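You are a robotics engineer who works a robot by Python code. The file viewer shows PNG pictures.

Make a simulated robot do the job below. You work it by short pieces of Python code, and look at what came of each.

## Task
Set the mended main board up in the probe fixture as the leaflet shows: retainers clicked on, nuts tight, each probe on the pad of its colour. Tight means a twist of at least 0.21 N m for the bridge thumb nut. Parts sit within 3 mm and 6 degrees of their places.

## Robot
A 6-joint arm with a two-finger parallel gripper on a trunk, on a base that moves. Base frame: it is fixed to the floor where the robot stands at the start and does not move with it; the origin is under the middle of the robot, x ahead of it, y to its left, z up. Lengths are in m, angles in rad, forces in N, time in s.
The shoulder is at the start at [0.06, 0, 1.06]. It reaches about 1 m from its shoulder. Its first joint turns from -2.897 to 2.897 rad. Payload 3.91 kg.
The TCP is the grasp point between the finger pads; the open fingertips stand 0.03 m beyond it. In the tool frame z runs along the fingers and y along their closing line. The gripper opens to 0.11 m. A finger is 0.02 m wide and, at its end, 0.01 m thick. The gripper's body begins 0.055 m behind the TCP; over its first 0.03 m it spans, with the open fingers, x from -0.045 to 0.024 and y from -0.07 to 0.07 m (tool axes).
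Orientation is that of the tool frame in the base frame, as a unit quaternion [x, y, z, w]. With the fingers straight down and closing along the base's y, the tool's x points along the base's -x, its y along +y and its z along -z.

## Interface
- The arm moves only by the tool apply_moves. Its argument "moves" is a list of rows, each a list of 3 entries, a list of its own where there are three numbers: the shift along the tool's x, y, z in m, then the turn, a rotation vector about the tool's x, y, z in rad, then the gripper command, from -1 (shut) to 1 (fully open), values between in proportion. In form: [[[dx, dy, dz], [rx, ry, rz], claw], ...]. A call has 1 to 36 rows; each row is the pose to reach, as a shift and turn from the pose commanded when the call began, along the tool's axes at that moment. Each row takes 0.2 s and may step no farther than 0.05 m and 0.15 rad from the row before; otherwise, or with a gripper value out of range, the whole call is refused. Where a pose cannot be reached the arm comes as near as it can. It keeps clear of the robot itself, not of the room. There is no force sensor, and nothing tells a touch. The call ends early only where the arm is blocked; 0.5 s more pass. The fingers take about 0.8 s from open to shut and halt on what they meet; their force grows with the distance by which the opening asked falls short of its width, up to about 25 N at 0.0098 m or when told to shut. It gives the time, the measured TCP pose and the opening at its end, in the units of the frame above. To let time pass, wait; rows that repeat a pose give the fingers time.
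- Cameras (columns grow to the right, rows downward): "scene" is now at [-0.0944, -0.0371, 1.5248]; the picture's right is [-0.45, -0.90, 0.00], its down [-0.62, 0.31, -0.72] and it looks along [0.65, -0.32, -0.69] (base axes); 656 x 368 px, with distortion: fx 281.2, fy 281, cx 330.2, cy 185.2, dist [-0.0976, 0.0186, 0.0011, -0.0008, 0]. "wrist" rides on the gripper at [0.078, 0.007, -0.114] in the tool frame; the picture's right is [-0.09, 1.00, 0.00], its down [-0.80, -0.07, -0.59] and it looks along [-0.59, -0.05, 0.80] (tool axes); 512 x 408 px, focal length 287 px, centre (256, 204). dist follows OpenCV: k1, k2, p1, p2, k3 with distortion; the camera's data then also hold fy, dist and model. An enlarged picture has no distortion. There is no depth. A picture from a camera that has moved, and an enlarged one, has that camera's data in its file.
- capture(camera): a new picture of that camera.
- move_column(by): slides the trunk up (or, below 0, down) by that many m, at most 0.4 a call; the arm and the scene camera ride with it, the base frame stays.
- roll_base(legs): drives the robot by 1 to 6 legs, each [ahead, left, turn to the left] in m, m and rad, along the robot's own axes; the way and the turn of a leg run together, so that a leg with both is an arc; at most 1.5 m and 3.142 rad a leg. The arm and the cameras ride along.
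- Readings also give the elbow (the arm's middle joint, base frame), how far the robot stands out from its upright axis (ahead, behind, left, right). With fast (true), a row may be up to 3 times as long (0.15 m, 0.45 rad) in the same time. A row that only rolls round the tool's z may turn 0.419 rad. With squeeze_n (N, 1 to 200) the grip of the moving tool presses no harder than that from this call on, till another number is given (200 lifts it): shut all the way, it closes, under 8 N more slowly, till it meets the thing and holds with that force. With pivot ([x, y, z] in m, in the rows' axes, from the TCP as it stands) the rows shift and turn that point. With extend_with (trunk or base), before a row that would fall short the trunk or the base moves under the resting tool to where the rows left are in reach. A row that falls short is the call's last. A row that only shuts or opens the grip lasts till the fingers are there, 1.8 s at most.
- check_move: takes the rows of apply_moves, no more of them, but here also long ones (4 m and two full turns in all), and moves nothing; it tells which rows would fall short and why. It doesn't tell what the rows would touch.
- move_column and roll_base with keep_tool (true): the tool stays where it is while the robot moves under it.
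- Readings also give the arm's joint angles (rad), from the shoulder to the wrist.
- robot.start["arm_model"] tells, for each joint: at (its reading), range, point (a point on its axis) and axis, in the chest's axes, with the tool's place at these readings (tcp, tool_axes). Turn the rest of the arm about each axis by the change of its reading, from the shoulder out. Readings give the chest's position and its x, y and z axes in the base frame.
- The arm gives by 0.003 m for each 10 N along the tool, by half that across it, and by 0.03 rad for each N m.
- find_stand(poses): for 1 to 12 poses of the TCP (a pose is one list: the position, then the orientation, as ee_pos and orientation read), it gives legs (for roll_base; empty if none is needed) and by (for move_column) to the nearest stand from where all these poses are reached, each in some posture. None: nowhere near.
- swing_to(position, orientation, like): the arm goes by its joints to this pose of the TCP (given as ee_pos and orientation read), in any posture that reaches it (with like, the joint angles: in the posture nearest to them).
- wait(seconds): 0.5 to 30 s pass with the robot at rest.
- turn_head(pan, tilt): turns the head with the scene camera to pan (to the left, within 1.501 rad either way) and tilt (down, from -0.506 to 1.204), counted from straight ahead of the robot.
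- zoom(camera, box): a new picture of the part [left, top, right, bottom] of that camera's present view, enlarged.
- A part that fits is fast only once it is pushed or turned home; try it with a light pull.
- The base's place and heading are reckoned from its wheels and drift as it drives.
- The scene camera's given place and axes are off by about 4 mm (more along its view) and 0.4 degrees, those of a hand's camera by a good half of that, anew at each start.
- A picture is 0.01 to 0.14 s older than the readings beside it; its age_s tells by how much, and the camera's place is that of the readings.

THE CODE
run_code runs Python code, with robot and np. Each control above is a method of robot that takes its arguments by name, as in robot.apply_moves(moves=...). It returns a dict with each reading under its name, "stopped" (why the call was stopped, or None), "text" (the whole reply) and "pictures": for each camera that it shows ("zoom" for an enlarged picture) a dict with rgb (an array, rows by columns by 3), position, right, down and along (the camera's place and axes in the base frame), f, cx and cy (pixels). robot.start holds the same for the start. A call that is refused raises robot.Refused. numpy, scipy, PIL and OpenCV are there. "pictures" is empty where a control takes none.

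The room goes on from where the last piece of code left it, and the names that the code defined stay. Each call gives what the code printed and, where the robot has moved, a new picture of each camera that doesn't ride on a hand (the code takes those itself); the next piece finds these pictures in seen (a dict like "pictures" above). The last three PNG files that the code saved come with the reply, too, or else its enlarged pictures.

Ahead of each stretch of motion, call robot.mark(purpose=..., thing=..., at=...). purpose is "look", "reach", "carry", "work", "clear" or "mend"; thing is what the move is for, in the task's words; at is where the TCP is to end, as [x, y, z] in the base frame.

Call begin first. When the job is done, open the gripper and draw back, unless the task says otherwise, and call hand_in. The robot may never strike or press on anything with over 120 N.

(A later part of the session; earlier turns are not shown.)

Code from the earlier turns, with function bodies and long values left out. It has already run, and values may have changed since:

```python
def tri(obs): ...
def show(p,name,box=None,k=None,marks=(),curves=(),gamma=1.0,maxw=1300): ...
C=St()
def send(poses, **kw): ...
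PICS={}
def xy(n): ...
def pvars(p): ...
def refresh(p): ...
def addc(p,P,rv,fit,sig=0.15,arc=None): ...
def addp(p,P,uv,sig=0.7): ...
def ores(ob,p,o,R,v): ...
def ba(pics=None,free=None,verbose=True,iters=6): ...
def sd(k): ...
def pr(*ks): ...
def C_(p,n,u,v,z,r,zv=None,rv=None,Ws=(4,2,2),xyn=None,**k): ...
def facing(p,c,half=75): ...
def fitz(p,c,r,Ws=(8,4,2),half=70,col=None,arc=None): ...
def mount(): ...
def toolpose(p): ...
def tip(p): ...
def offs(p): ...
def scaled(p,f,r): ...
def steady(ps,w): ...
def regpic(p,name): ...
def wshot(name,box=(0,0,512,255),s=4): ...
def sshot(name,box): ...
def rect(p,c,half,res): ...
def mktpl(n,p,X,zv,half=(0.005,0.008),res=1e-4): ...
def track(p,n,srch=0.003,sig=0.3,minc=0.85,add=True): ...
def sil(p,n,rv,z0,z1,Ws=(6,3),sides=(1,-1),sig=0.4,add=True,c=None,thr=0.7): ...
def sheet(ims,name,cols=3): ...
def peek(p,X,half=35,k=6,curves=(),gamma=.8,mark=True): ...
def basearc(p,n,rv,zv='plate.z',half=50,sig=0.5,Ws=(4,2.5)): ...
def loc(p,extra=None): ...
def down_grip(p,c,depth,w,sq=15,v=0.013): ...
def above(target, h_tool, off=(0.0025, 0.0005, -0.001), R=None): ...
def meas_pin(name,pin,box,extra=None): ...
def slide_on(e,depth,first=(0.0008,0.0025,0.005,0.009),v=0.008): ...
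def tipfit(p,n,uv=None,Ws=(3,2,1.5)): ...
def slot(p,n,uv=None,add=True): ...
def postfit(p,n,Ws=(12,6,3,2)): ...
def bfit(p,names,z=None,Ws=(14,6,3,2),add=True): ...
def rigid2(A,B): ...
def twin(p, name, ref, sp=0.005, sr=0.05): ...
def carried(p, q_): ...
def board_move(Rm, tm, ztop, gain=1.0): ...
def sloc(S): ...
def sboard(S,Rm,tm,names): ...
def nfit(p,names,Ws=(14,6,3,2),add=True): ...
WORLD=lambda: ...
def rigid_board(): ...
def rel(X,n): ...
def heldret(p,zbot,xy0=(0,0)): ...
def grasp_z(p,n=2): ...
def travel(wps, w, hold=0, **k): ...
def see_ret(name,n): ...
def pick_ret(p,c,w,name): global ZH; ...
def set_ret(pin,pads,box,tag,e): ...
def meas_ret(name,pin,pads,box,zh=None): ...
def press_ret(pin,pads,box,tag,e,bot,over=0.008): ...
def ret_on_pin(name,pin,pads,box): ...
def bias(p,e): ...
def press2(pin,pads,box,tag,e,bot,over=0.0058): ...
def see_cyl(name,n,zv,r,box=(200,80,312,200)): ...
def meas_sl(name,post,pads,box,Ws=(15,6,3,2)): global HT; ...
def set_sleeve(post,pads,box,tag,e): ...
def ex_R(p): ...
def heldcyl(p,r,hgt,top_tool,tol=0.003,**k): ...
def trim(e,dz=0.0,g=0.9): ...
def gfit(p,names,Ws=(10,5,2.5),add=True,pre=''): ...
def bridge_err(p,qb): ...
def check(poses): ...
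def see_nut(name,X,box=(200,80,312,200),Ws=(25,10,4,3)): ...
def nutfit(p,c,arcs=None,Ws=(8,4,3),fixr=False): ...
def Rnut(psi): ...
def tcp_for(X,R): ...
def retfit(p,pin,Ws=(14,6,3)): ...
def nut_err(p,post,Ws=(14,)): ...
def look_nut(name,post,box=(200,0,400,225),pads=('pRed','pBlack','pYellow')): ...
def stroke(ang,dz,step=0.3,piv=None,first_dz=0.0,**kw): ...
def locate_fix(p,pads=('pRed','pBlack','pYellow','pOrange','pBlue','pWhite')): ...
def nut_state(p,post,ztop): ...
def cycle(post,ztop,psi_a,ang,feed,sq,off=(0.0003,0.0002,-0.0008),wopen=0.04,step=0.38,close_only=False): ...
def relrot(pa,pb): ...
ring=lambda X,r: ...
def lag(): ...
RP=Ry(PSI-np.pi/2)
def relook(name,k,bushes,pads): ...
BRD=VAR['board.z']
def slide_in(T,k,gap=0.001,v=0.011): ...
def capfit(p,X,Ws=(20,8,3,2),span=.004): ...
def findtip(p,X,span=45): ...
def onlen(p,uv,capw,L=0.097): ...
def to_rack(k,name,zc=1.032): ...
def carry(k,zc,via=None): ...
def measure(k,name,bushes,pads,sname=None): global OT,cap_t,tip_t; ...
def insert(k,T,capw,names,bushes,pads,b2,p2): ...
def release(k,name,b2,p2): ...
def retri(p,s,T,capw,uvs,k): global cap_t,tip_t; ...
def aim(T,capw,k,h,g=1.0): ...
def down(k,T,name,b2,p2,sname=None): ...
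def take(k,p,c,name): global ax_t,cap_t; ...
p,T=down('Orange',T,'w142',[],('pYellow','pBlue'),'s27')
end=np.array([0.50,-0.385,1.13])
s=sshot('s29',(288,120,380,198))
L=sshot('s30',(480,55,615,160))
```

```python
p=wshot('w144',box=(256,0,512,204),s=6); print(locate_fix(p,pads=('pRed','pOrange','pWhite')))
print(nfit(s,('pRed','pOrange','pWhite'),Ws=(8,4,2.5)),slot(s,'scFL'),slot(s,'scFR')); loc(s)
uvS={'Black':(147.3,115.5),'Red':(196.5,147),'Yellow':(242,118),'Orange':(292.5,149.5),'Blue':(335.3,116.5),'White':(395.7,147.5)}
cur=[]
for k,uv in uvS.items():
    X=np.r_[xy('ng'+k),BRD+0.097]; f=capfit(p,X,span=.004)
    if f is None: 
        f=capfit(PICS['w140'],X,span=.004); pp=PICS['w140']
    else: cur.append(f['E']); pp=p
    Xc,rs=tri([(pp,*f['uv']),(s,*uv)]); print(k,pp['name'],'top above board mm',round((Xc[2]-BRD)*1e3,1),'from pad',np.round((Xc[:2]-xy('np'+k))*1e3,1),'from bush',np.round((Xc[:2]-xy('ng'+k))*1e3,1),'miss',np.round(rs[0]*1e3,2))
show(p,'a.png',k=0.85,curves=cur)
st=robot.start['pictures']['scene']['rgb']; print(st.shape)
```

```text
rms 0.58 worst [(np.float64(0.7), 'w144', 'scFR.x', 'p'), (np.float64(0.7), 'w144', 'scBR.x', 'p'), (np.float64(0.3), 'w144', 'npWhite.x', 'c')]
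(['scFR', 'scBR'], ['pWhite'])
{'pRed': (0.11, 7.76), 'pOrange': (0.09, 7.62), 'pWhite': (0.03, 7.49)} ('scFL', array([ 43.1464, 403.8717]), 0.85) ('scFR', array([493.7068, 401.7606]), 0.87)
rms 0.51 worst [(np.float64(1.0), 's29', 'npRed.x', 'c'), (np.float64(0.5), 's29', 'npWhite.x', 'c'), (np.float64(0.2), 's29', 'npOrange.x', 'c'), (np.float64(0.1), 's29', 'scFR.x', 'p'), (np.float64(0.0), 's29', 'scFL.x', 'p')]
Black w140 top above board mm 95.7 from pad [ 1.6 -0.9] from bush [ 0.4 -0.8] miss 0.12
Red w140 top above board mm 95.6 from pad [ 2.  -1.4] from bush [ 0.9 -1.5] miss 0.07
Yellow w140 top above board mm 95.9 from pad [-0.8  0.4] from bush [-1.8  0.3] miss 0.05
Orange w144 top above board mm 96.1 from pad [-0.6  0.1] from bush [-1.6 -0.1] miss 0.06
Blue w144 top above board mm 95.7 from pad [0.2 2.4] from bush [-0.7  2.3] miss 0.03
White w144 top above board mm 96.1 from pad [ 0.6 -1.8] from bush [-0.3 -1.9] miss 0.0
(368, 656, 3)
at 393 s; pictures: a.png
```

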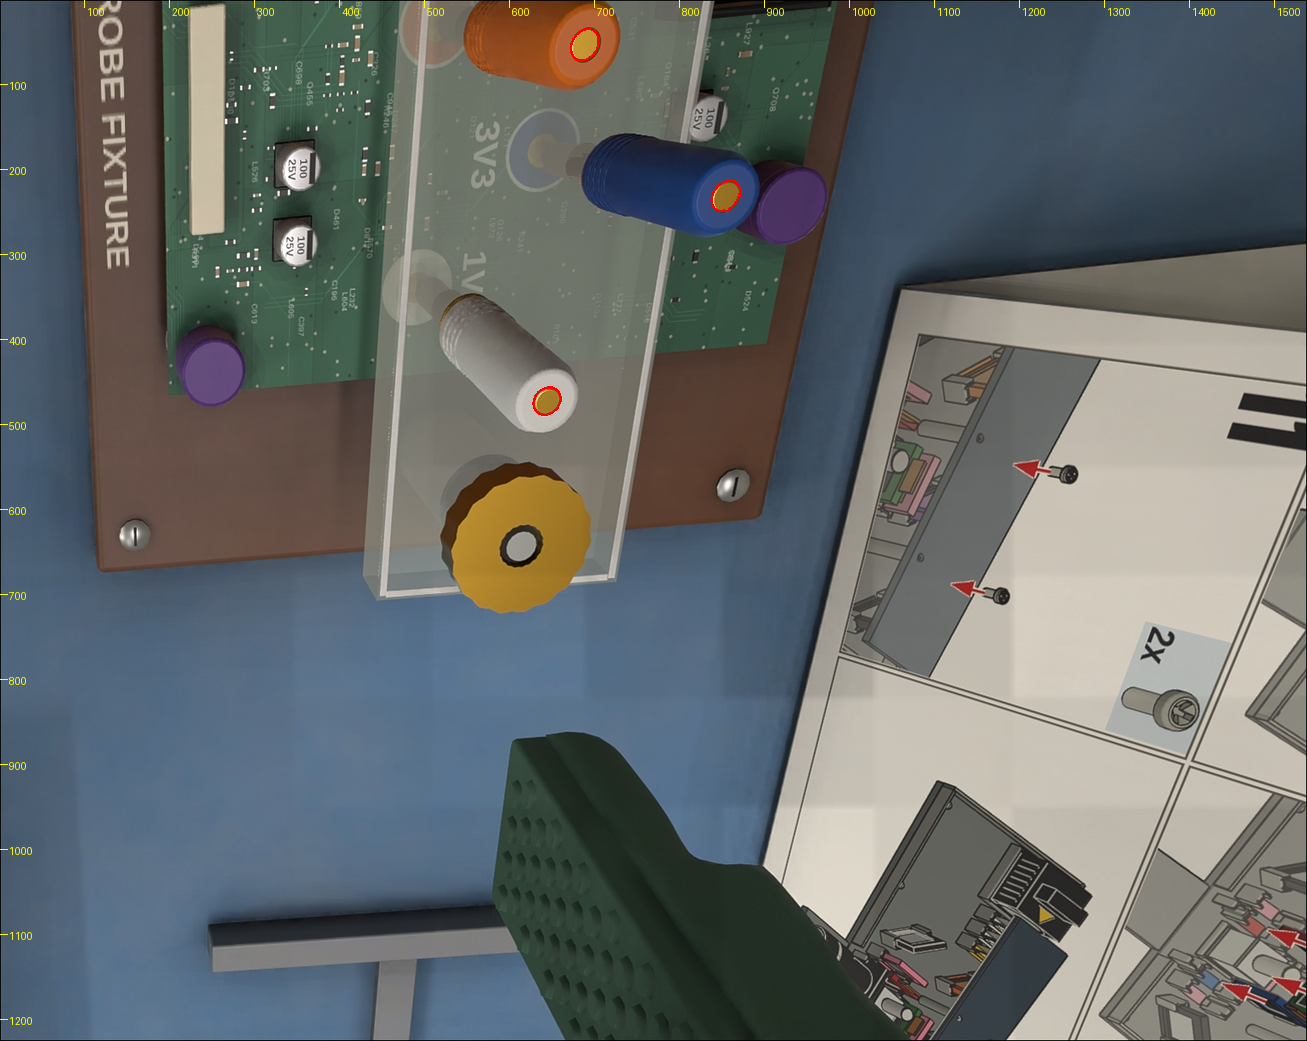

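Request:
hand_in()

```text
Handed in.
```

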